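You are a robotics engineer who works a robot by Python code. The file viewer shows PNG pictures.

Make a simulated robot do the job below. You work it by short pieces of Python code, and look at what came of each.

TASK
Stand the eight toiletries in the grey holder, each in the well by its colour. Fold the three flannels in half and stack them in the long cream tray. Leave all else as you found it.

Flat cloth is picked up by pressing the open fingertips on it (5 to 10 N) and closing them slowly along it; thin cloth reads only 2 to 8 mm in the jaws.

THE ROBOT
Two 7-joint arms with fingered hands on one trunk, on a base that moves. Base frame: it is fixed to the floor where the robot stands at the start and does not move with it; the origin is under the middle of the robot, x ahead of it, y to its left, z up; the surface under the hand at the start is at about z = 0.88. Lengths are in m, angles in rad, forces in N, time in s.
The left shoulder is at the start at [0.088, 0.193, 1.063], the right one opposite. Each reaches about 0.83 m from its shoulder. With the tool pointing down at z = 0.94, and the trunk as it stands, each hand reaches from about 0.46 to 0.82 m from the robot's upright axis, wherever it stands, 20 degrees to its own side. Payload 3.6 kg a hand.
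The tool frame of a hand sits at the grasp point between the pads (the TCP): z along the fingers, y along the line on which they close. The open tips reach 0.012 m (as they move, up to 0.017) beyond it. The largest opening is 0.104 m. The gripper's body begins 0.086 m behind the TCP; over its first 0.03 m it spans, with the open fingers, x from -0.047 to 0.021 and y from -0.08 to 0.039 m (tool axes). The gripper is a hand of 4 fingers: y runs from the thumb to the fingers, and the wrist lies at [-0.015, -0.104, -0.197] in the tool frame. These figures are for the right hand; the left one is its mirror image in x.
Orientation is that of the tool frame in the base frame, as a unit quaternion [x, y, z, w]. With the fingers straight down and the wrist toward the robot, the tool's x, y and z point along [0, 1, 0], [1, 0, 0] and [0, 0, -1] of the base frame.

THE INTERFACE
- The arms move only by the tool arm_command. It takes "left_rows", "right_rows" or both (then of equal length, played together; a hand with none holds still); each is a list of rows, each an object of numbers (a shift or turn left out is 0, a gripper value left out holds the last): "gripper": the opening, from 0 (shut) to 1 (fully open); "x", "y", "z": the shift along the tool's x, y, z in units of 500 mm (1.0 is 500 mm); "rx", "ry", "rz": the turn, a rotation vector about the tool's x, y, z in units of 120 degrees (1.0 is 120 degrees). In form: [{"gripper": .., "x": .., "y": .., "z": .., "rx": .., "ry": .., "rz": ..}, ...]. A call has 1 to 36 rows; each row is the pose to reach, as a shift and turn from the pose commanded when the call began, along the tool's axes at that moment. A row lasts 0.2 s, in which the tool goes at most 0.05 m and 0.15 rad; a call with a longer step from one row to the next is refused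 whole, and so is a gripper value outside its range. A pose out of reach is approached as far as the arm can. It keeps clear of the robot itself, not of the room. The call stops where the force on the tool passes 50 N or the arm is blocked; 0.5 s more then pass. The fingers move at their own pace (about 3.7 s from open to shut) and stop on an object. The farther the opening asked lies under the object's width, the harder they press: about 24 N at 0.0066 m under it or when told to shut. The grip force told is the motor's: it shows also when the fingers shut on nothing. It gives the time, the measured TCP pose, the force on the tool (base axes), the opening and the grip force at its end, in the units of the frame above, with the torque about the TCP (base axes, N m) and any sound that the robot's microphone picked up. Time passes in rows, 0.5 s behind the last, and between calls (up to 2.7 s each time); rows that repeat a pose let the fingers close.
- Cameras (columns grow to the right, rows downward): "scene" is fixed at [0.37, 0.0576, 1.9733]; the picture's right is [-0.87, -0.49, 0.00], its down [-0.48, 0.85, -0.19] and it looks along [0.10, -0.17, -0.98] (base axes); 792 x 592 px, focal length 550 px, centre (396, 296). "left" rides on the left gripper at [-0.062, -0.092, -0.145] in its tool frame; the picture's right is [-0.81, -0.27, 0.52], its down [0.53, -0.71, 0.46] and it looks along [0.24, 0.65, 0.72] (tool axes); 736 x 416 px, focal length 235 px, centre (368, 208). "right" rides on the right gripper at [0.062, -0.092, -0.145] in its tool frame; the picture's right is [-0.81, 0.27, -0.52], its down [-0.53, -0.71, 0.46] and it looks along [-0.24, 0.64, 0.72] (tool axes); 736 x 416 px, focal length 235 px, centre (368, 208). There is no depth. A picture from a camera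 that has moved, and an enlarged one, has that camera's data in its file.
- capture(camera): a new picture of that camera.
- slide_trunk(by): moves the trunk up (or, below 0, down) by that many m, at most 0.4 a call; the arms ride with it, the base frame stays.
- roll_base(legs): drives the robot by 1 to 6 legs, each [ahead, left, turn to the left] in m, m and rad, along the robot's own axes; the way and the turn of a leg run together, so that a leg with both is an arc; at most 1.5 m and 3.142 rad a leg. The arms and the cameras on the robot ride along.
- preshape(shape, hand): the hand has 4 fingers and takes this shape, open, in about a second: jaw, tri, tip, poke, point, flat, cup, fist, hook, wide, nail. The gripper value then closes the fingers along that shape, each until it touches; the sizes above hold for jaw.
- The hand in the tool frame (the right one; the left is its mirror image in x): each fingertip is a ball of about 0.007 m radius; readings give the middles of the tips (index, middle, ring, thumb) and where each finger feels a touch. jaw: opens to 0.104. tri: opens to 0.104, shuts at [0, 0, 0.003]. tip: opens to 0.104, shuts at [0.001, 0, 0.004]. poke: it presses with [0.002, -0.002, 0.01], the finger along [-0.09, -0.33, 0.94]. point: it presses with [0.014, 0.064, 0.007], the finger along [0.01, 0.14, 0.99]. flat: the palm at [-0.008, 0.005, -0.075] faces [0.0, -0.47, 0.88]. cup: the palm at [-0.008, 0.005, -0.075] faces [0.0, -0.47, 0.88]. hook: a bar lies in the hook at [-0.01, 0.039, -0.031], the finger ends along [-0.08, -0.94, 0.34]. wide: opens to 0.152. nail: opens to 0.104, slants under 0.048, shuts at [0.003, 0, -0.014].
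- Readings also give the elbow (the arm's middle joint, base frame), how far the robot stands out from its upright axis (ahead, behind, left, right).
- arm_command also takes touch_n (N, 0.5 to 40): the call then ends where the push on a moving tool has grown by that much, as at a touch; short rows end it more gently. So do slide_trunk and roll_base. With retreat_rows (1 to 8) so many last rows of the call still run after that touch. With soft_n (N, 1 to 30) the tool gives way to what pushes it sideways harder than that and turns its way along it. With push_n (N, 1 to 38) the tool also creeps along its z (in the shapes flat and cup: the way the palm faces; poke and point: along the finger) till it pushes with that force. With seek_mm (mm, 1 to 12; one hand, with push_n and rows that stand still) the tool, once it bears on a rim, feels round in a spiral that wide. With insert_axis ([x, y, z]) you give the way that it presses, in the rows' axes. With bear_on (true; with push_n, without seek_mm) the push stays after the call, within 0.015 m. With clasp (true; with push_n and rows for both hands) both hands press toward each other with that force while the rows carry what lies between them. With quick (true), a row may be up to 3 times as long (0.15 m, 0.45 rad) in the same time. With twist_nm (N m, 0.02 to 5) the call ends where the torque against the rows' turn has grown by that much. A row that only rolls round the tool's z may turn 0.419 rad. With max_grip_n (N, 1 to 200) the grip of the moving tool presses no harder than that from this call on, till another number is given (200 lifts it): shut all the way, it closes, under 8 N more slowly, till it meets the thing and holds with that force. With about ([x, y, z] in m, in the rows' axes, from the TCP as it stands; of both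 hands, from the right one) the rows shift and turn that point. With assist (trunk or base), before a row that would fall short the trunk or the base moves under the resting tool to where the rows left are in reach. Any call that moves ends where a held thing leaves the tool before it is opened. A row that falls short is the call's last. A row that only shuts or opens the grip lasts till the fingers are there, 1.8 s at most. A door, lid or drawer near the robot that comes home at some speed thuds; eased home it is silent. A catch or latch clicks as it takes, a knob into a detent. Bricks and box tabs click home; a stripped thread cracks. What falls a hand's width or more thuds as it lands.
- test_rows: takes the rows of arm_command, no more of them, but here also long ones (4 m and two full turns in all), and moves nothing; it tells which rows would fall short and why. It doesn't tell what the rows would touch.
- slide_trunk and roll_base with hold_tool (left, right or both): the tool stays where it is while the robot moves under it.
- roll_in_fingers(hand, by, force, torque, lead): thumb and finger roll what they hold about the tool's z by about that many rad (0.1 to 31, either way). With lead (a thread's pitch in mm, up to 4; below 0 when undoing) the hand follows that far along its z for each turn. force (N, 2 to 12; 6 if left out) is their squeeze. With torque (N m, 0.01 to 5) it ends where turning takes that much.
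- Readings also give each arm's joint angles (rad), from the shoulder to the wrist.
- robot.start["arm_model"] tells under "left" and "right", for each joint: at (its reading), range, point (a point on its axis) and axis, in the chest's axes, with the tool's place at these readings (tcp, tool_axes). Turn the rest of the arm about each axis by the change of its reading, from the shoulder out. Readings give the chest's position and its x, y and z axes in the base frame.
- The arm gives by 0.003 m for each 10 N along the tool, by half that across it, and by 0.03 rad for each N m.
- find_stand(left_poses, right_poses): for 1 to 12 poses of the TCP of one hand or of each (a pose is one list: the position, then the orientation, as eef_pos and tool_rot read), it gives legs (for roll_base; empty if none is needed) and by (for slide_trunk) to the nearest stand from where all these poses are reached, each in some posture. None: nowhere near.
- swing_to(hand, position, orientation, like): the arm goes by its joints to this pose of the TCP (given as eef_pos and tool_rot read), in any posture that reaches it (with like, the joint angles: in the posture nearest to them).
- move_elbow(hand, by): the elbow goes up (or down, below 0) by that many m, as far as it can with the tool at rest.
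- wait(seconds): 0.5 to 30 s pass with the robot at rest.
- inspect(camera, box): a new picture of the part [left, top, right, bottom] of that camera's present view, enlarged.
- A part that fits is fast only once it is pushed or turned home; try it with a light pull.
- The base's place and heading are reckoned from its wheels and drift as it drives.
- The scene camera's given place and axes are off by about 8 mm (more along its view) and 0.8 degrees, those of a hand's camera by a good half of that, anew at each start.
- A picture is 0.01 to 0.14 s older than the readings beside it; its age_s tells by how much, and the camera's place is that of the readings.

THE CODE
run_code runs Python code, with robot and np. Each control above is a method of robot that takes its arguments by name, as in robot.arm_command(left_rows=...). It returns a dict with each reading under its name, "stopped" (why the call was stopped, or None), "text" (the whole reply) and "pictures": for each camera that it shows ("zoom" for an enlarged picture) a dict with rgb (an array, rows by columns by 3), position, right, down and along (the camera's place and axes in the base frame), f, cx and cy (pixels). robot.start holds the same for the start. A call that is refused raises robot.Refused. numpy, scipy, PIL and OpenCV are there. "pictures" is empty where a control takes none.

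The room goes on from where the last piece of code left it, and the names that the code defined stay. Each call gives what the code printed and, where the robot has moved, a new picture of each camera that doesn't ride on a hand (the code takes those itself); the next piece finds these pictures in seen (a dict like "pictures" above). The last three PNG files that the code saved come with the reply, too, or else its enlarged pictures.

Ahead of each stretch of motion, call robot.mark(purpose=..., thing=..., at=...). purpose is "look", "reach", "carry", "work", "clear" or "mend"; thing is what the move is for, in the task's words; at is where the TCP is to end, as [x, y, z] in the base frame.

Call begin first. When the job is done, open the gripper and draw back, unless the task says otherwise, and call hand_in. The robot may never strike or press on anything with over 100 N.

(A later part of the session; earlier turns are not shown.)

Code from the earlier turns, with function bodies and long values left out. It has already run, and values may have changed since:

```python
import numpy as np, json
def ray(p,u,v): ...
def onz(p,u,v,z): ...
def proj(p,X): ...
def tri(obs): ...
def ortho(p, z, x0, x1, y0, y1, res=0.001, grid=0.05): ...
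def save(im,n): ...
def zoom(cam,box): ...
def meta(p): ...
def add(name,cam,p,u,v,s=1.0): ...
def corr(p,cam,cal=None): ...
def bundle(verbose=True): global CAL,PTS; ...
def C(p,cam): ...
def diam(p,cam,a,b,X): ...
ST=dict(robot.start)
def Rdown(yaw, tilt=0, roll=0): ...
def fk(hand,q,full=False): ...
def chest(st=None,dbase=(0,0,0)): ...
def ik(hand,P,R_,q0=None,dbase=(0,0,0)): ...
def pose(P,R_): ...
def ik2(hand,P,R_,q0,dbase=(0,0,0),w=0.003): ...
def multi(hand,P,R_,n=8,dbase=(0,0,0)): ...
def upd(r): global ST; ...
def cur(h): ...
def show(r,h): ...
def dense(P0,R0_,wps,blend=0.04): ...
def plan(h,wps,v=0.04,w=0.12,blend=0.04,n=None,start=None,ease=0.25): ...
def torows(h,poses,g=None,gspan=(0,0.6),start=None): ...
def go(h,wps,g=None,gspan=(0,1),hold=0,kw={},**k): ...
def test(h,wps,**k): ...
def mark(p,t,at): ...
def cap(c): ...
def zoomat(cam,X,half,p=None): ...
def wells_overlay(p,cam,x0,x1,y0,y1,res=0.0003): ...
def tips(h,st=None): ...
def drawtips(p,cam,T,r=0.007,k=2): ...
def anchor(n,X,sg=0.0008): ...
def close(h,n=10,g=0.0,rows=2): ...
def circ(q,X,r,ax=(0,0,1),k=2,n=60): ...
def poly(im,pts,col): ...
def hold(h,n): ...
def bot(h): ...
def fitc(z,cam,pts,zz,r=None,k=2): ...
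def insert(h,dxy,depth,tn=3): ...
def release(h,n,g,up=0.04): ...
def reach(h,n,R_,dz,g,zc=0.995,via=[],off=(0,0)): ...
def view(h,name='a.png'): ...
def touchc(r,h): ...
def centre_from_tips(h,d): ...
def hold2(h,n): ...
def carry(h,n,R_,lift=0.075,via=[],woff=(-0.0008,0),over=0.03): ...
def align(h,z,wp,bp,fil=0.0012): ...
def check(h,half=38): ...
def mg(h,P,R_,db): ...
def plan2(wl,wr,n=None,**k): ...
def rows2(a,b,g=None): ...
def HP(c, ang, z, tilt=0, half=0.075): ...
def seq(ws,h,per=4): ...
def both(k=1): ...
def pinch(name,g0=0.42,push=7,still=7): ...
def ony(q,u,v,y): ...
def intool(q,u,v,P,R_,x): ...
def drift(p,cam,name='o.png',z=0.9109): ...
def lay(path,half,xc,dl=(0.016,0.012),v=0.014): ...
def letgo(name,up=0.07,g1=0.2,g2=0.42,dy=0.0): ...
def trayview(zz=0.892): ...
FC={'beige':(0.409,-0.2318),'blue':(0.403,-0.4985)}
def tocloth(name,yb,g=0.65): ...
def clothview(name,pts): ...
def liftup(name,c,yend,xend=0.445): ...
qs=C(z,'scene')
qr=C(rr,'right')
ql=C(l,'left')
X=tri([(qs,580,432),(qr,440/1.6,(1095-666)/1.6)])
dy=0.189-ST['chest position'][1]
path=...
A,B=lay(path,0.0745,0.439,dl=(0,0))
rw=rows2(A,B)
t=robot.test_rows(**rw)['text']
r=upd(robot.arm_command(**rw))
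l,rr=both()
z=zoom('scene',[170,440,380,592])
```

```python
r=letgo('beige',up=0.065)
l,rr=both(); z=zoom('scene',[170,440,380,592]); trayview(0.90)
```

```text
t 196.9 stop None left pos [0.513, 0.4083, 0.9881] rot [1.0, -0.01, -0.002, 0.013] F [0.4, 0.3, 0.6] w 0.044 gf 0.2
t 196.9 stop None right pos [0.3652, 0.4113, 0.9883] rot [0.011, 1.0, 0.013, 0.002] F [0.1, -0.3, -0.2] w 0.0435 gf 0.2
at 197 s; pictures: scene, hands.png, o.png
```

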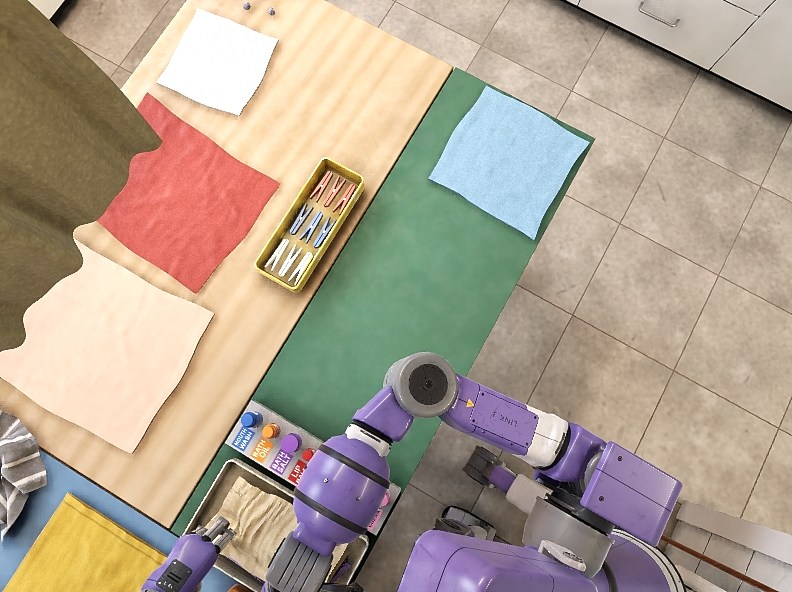

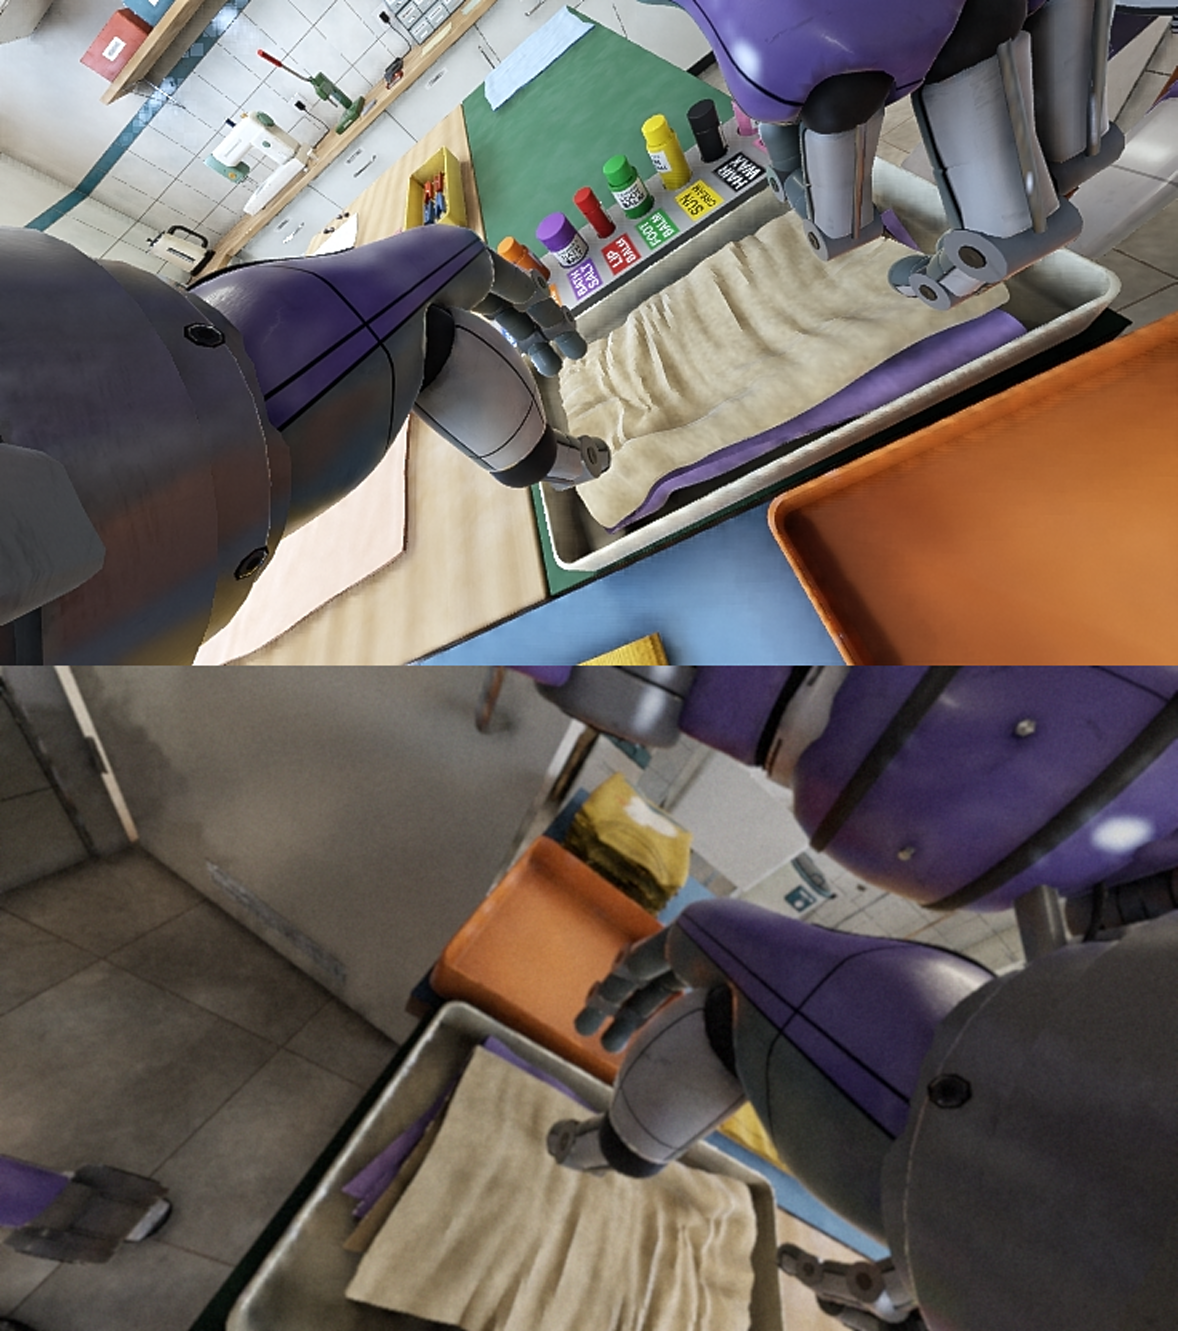

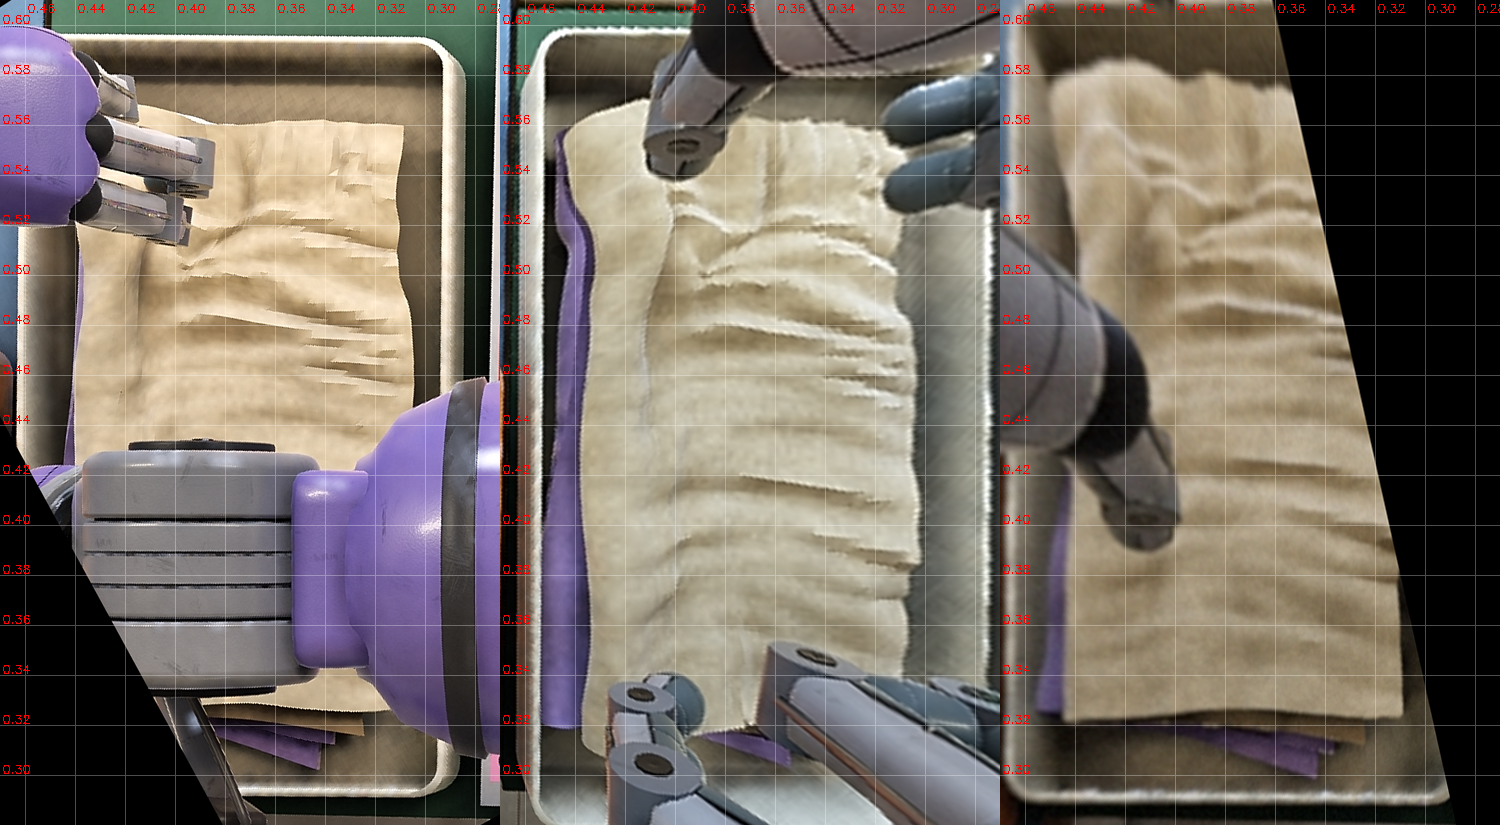

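```python
FC['blue']=(0.403,-0.502)
tocloth('blue',-0.52)
l,rr=both(); clothview('blue',[(0.530,-0.381),(0.5205,-0.628),(0.279,-0.367),(0.2695,-0.616)])
z=zoom('scene',[170,440,380,592]); save(z['rgb'],'z.png')
```

```text
t 199.0 stop None left pos [0.478, 0.2028, 1.0197] rot [1.0, -0.028, 0.001, 0.011] F [0.3, 0.2, 0.8] w 0.0655 gf 0.0
t 199.0 stop None right pos [0.3279, 0.2118, 1.0196] rot [0.026, 1.0, 0.016, 0.0] F [0.0, 0.0, 0.1] w 0.0655 gf 0.1
t 205.5 stop None left pos [0.4722, -0.5076, 1.0197] rot [0.999, -0.03, 0.001, 0.011] F [0.2, 0.2, 0.5] w 0.0655 gf 0.0
t 205.5 stop None right pos [0.3221, -0.4984, 1.0199] rot [0.028, 0.999, 0.017, 0.0] F [-0.3, -0.4, -0.2] w 0.0655 gf 0.0
[-0.0474, -0.5193, -0.01] [0.59, 0.28, 0.4, 0.43]
at 205 s; pictures: scene, hands.png, o.png, z.png
```

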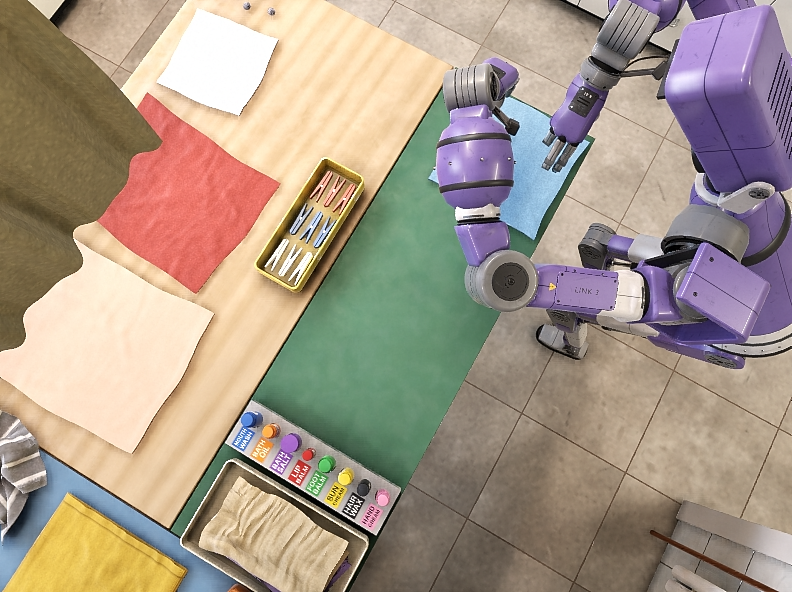

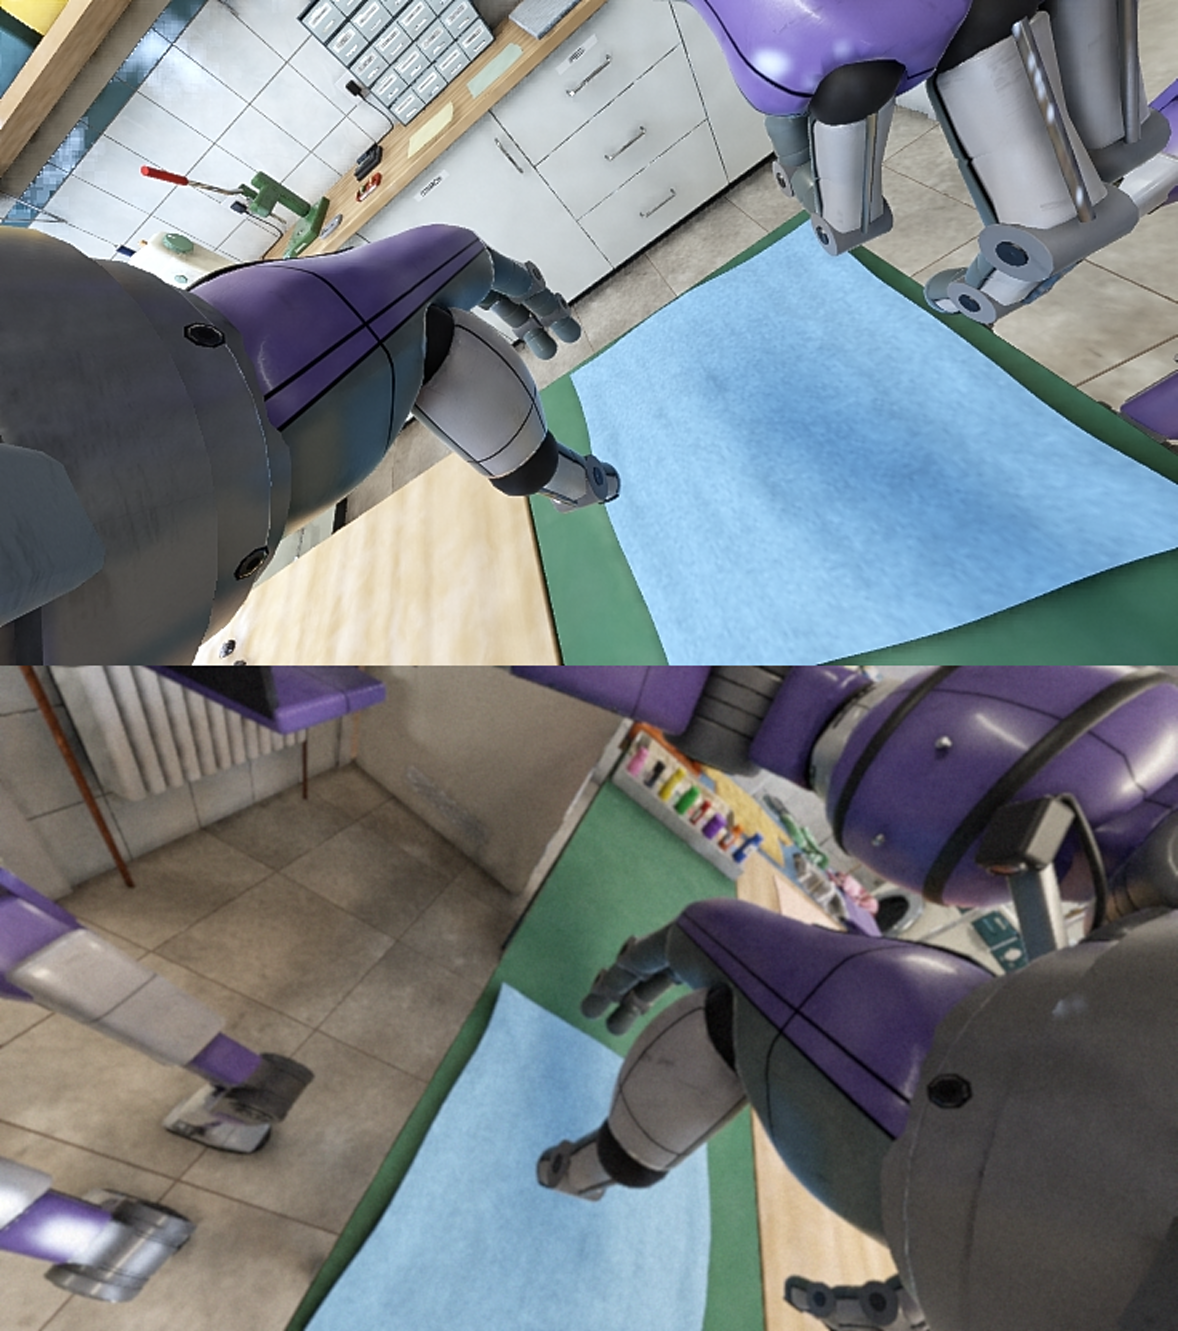

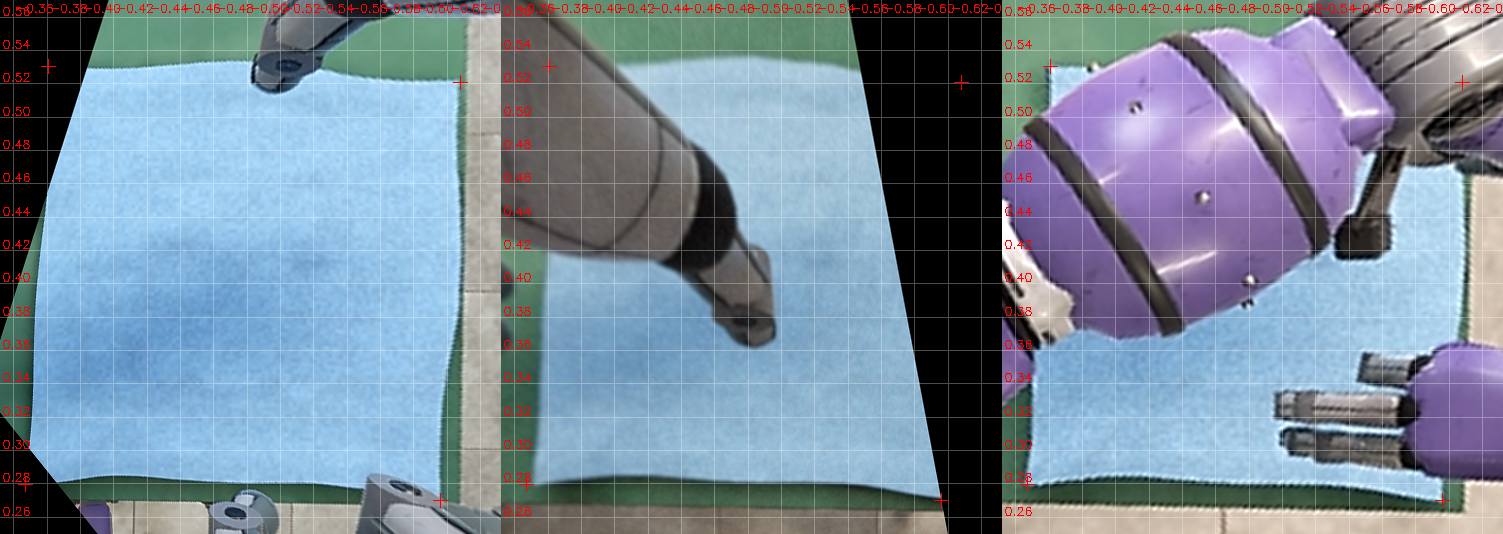

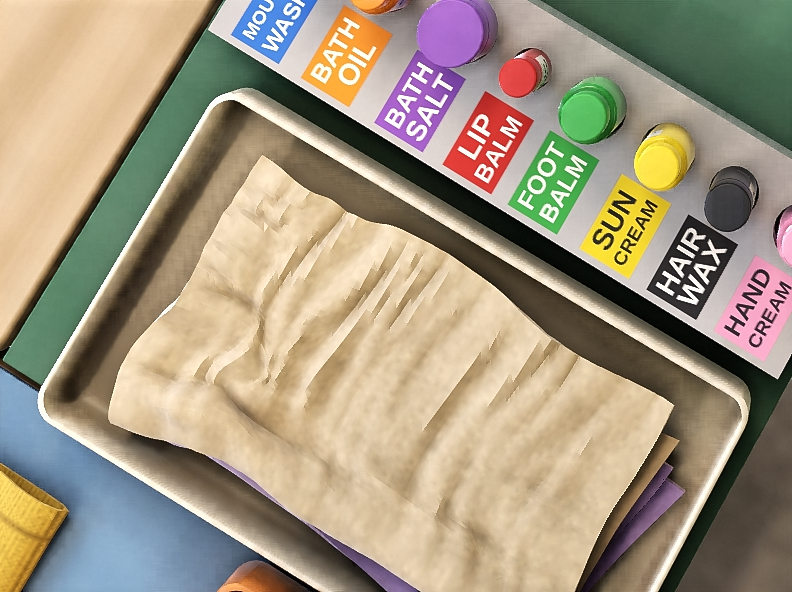

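```python
cB=(0.403,-0.503)
a,b=HP(cB,-3.3,0.903)
A,B=plan2([a],[b],v=0.03)
r=upd(robot.arm_command(**rows2(A,B))); show(r,['left','right'])
r=pinch('blue',g0=0.65,push=6,still=5); l,rr=both()
Zr=zoom('right',[250,200,450,340]); Zl2=zoom('left',[290,180,490,320]); save(np.vstack([Zl2['rgb'],Zr['rgb']]),'a.png')
```

```text
t 207.1 stop None left pos [0.4777, -0.5058, 0.9029] rot [1.0, -0.029, 0.001, 0.012] F [0.3, 0.4, 0.7] w 0.0655 gf 0.0
t 207.1 stop None right pos [0.3278, -0.4976, 0.9028] rot [0.028, 1.0, 0.012, 0.002] F [-0.3, -0.3, 0.0] w 0.0655 gf 0.1
t 215.0 stop None left pos [0.478, -0.5075, 0.8932] rot [1.0, -0.028, 0.001, 0.015] F [1.7, -2.6, 6.3] w 0.0094 gf 20.3
t 215.0 stop None right pos [0.3286, -0.4967, 0.8931] rot [0.029, 0.999, 0.015, 0.003] F [2.1, 3.1, 6.4] w 0.0111 gf 20.0
[[-0.0098, 0.011, 0.0028], [0.0086, 0.0117, 0.0033], [0.0243, -0.0048, -0.0655], [-0.001, -0.0038, 0.0014]] None
[[0.0087, 0.0141, 0.0035], [-0.0076, 0.011, 0.0026], [-0.0257, -0.005, -0.0645], [0.0009, -0.0074, 0.0012]] None
at 215 s; pictures: scene, hands.png, a.png
```

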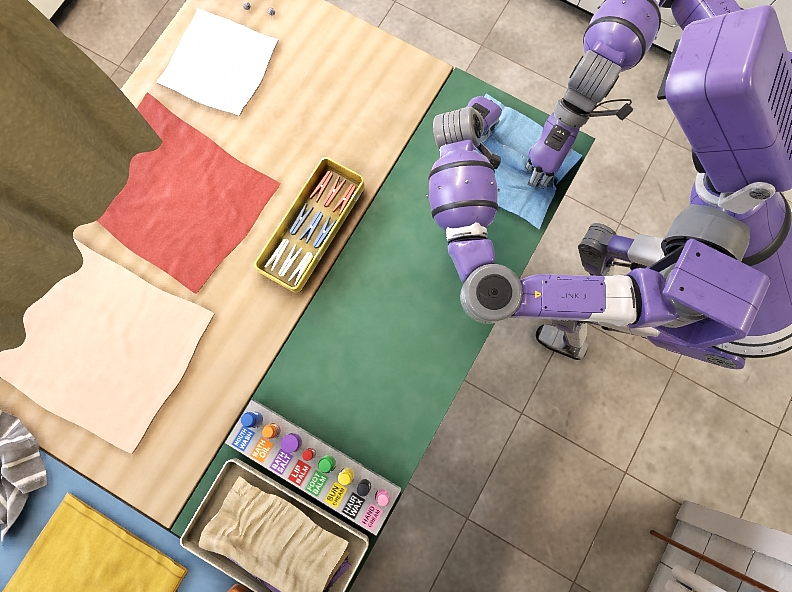

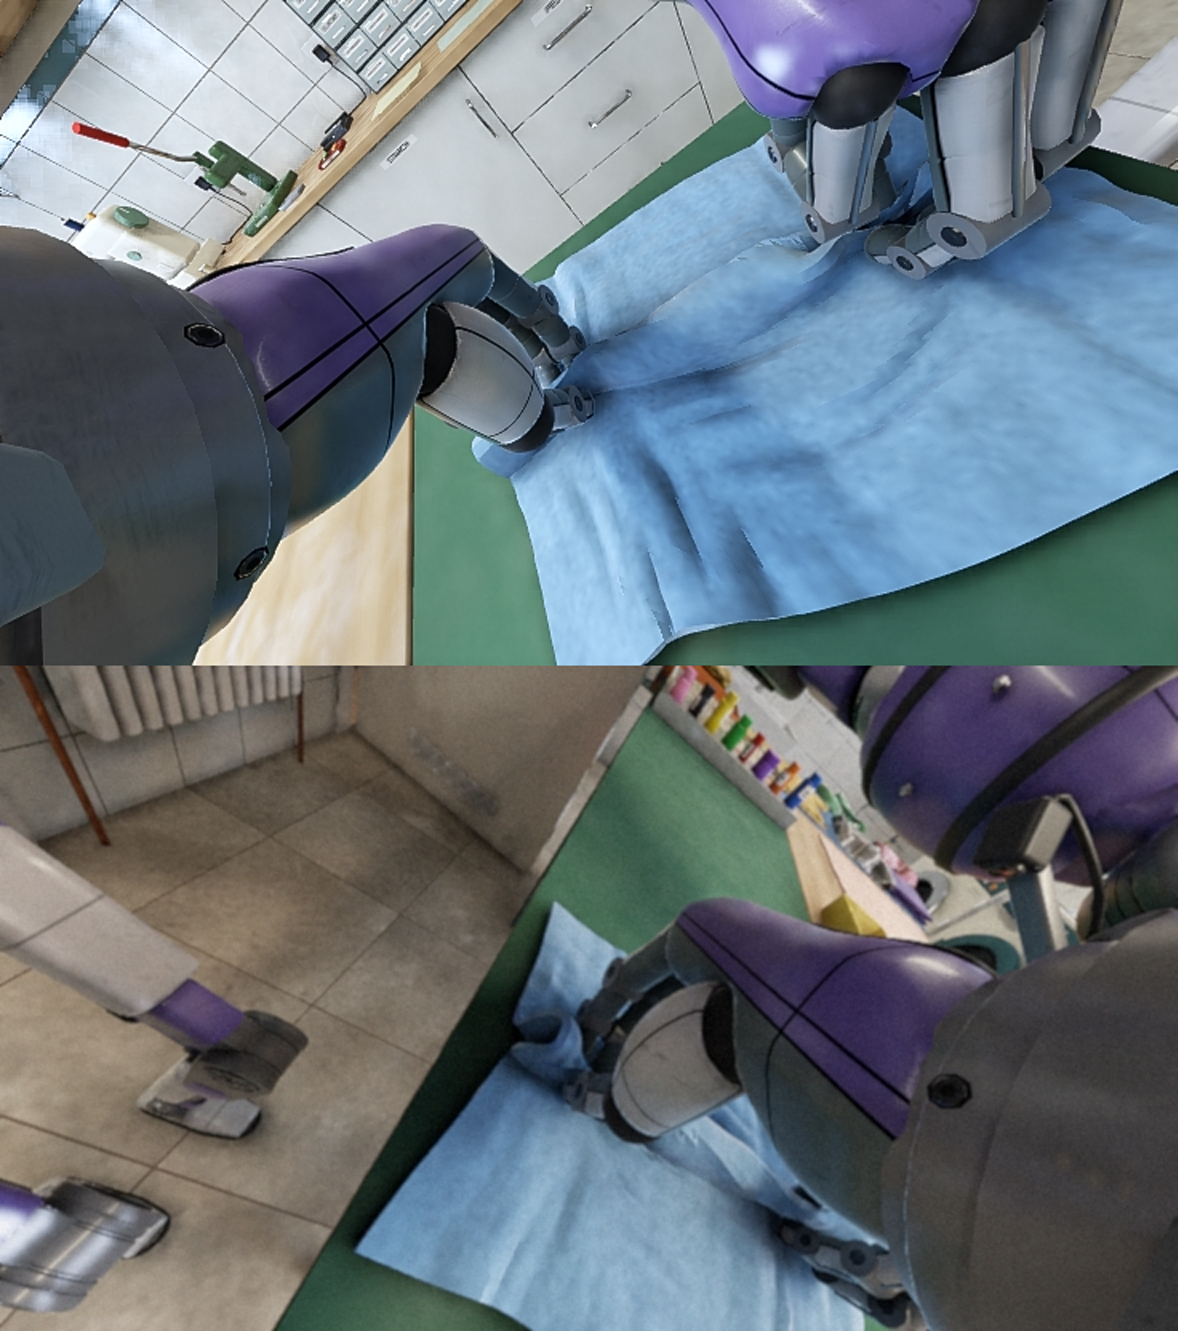

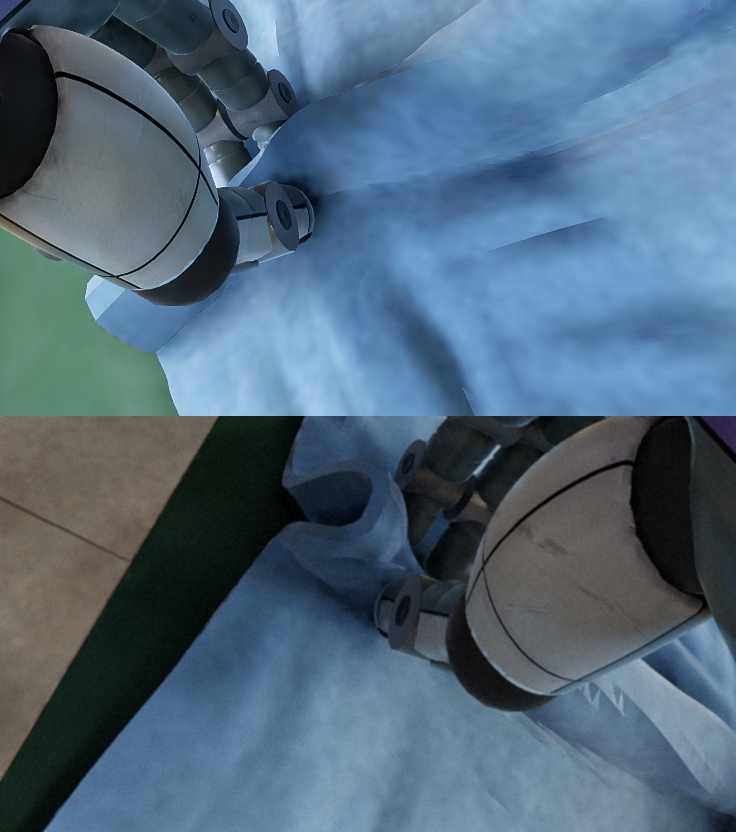

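```python
r=liftup('blue',(0.4033,-0.502),-0.47,xend=0.438)
l,rr=both()
z=zoomat('scene',[0.43,-0.47,1.05],90); save(z['rgb'],'z.png')
```

```text
t 219.5 stop None left pos [0.5125, -0.471, 1.1018] rot [1.0, -0.01, -0.002, 0.012] F [0.4, 0.2, 0.4] w 0.0075 gf 19.8
t 219.5 stop None right pos [0.3642, -0.4676, 1.1017] rot [0.009, 1.0, 0.01, -0.003] F [-0.2, -0.4, -0.2] w 0.0097 gf 20.1
at 221 s; pictures: scene, hands.png, z.png
```

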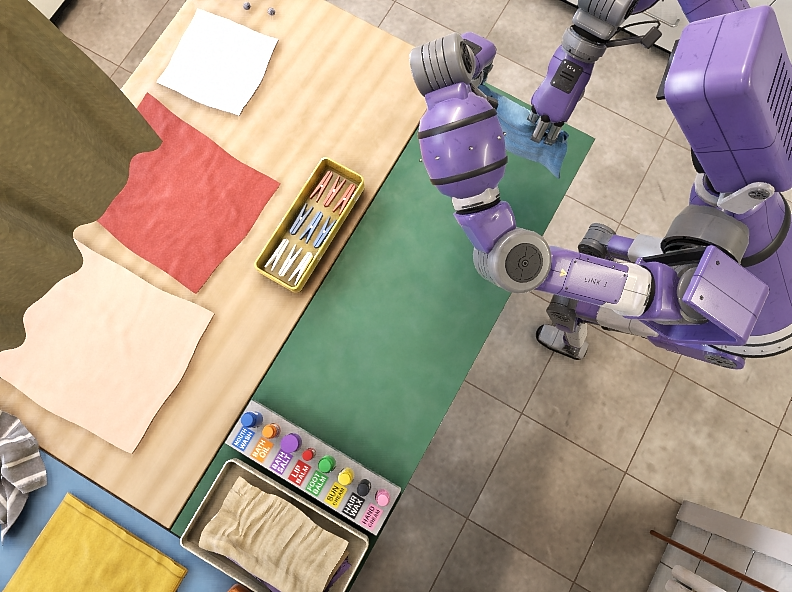

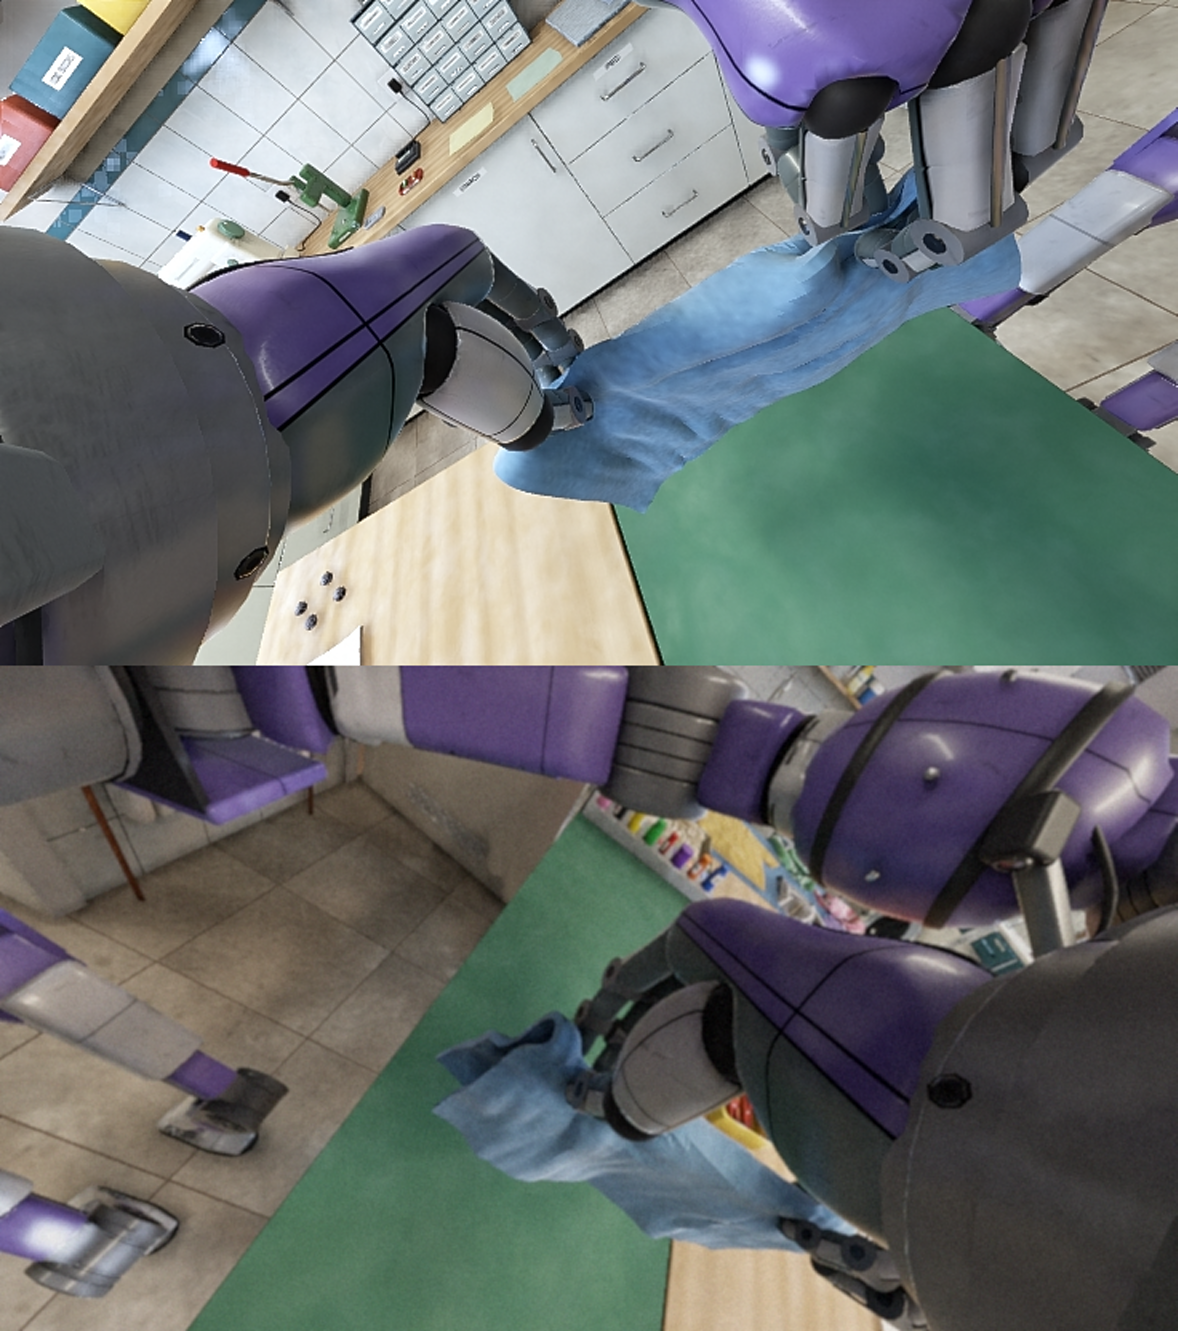

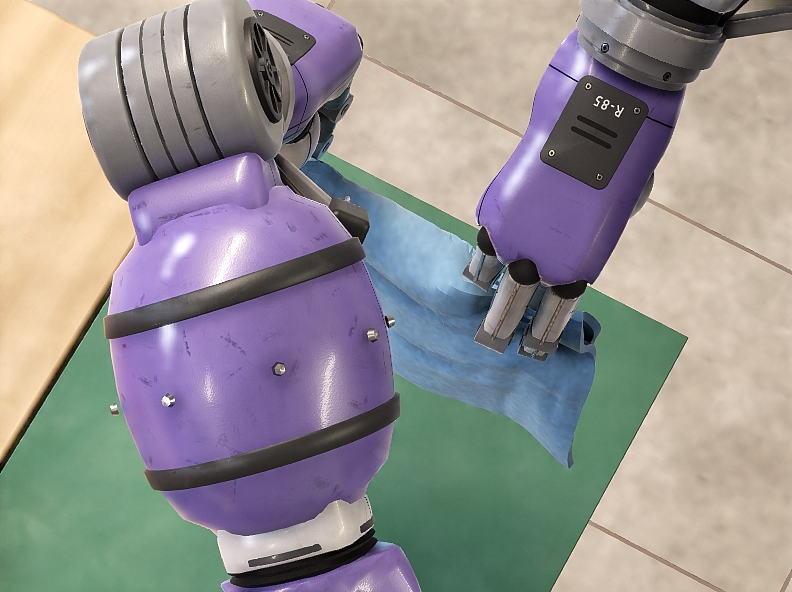

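```python
qs=C(z,'scene');qr=C(rr,'right');ql=C(l,'left')
X=tri([(qs,569,468),(qr,436/1.6,(1055-666)/1.6),(ql,1020/1.6,287/1.6)]); print(X)
print([onz(qr,433/1.6,(1110-666)/1.6,zz) for zz in (0.985,0.995,1.005)],[onz(ql,642/1.6,512/1.6,zz) for zz in (0.985,0.995,1.005)])
assert X[0][2]>0.978
mark('carry','blue flannel',[0.513,0.41,0.932])
dy=0.189-ST['chest position'][1]; dx=0.030-ST['chest position'][0]; print(dx,dy)
r=upd(robot.roll_base(legs=[[float(dx),float(dy),0.0]])); show(r,['left','right']); print(r['robot x, y, heading'],r['stands out'],r['chest position'])
l,rr=both(); save(np.hstack([drift(l,'left'),drift(rr,'right')]),'o.png')
```

```text
(array([ 0.2997, -0.4493,  1.0042]), [array([0.5, 1.6]), array([ 0.3, -0.8]), array([-2.9, -0.4])])
[array([ 0.3166, -0.4757,  0.985 ]), array([ 0.3161, -0.4788,  0.995 ]), array([ 0.3155, -0.482 ,  1.005 ])] [array([ 0.5415, -0.4426,  0.985 ]), array([ 0.538 , -0.4397,  0.995 ]), array([ 0.5344, -0.4369,  1.005 ])]
0.0063 0.7079
t 227.3 stop None left pos [0.5238, 0.2462, 1.1018] rot [1.0, -0.006, -0.002, 0.013] F [0.1, 0.4, 0.4] w 0.0075 gf 19.5
t 227.3 stop None right pos [0.3747, 0.2484, 1.1019] rot [0.006, 1.0, 0.009, -0.003] F [0.0, -0.2, -0.3] w 0.0097 gf 20.3
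[-0.0362, 0.1977, 0.001] [0.63, 0.28, 0.38, 0.38] [0.0349, 0.1948, 1.0821]
at 228 s; pictures: scene, hands.png, o.png
```

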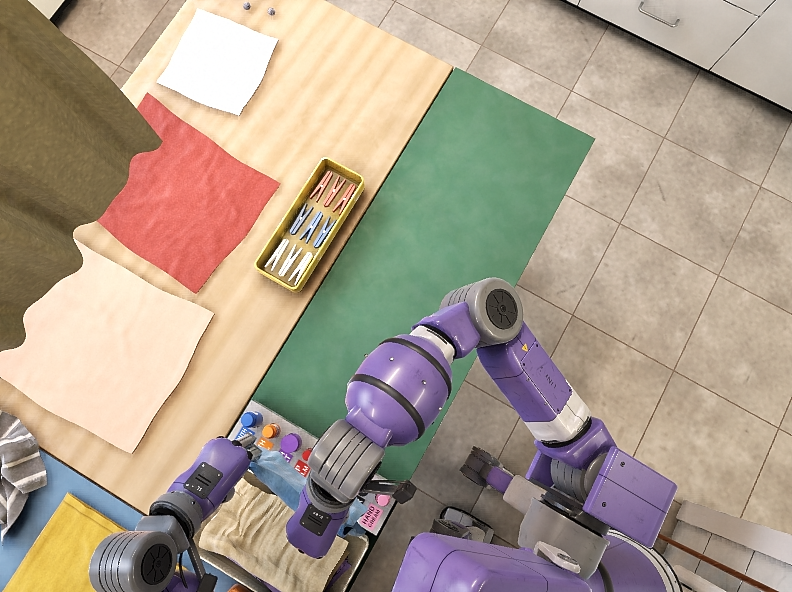

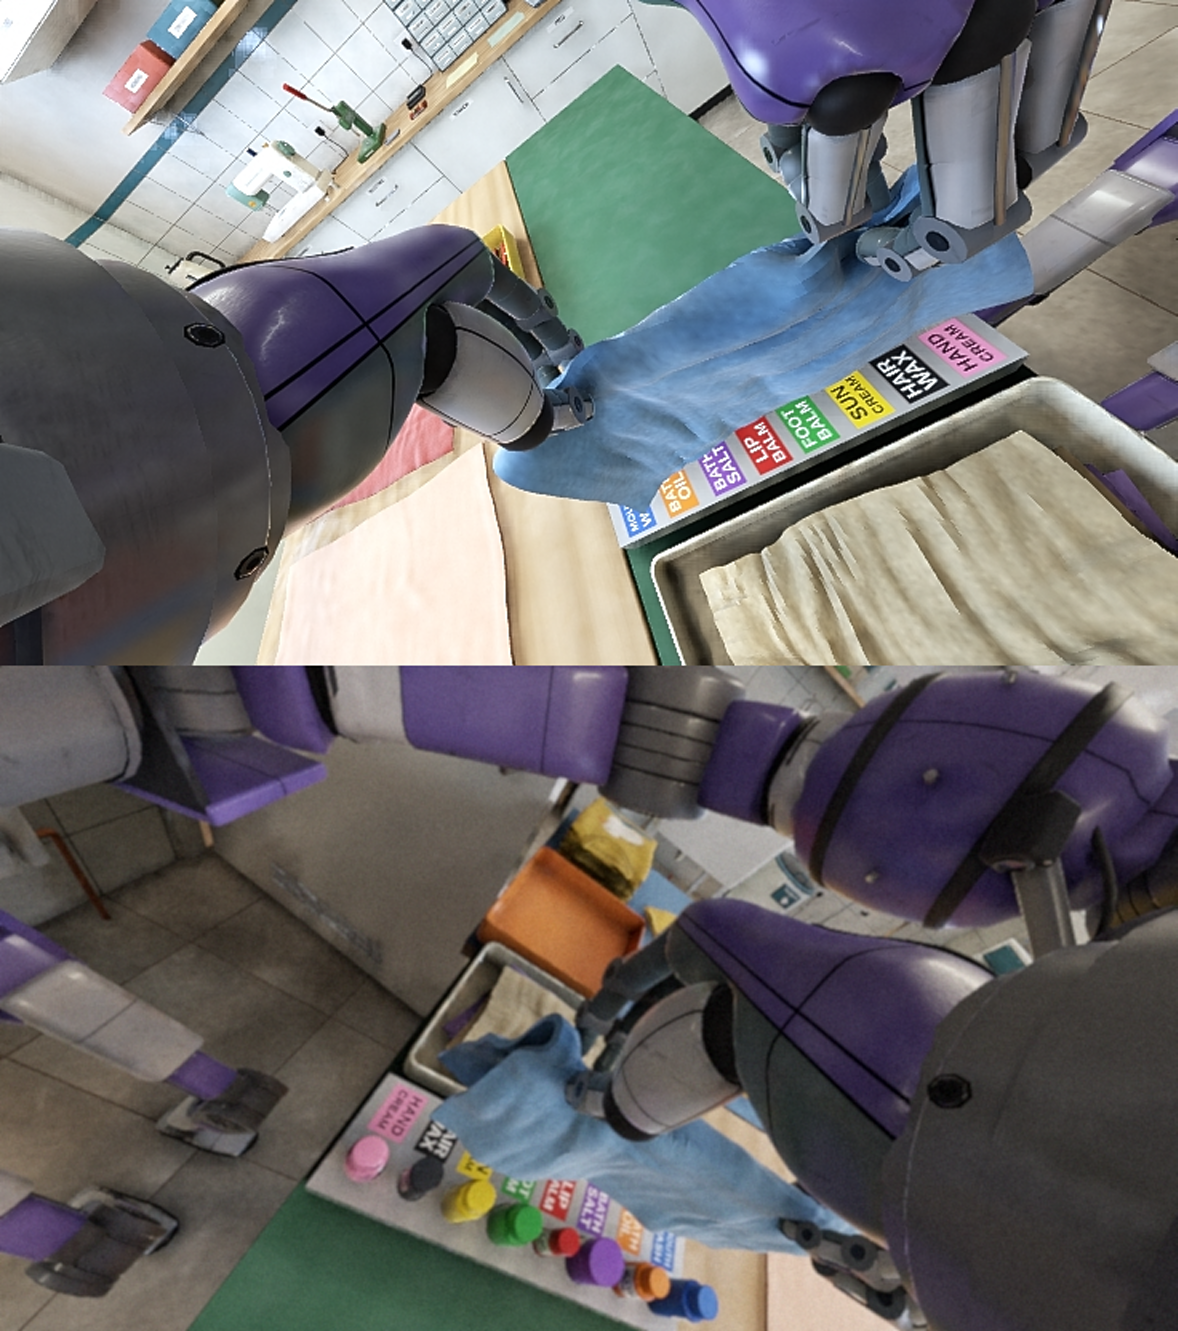

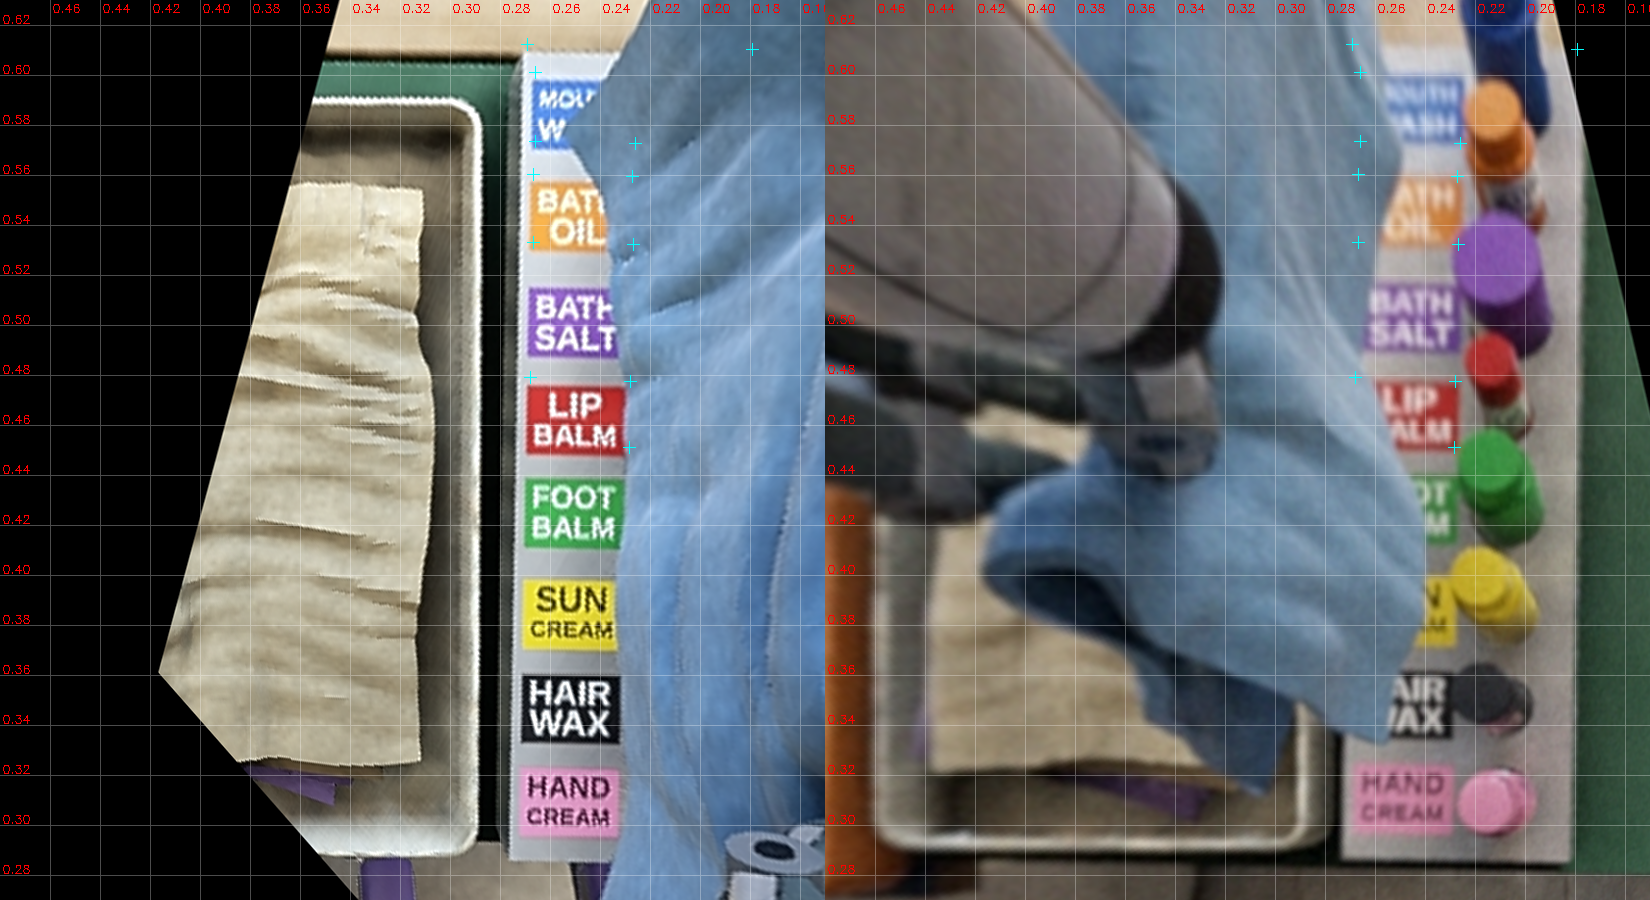

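```python
path=[(0.296,1.065,0),(0.305,1.018,0),(0.321,1.004,0.05),(0.348,0.994,0.25),(0.374,0.977,0.5),(0.396,0.954,0.8),(0.410,0.932,1)]
A,B=lay(path,0.0745,0.443,dl=(0,0)); print(len(A)); rw=rows2(A,B)
t=robot.test_rows(**rw)['text']; assert 'every row' in t,t
r=upd(robot.arm_command(**rw)); show(r,['left','right'])
l,rr=both(); z=zoom('scene',[170,440,380,592]); trayview(0.908)
```

```text
21
t 234.8 stop None left pos [0.5178, 0.407, 0.932] rot [1.0, -0.011, -0.001, 0.013] F [0.1, 0.3, 0.7] w 0.0075 gf 19.6
t 234.8 stop None right pos [0.3681, 0.4108, 0.9323] rot [0.01, 1.0, 0.011, 0.001] F [0.0, -0.5, 0.3] w 0.0097 gf 20.2
at 235 s; pictures: scene, hands.png, o.png
```

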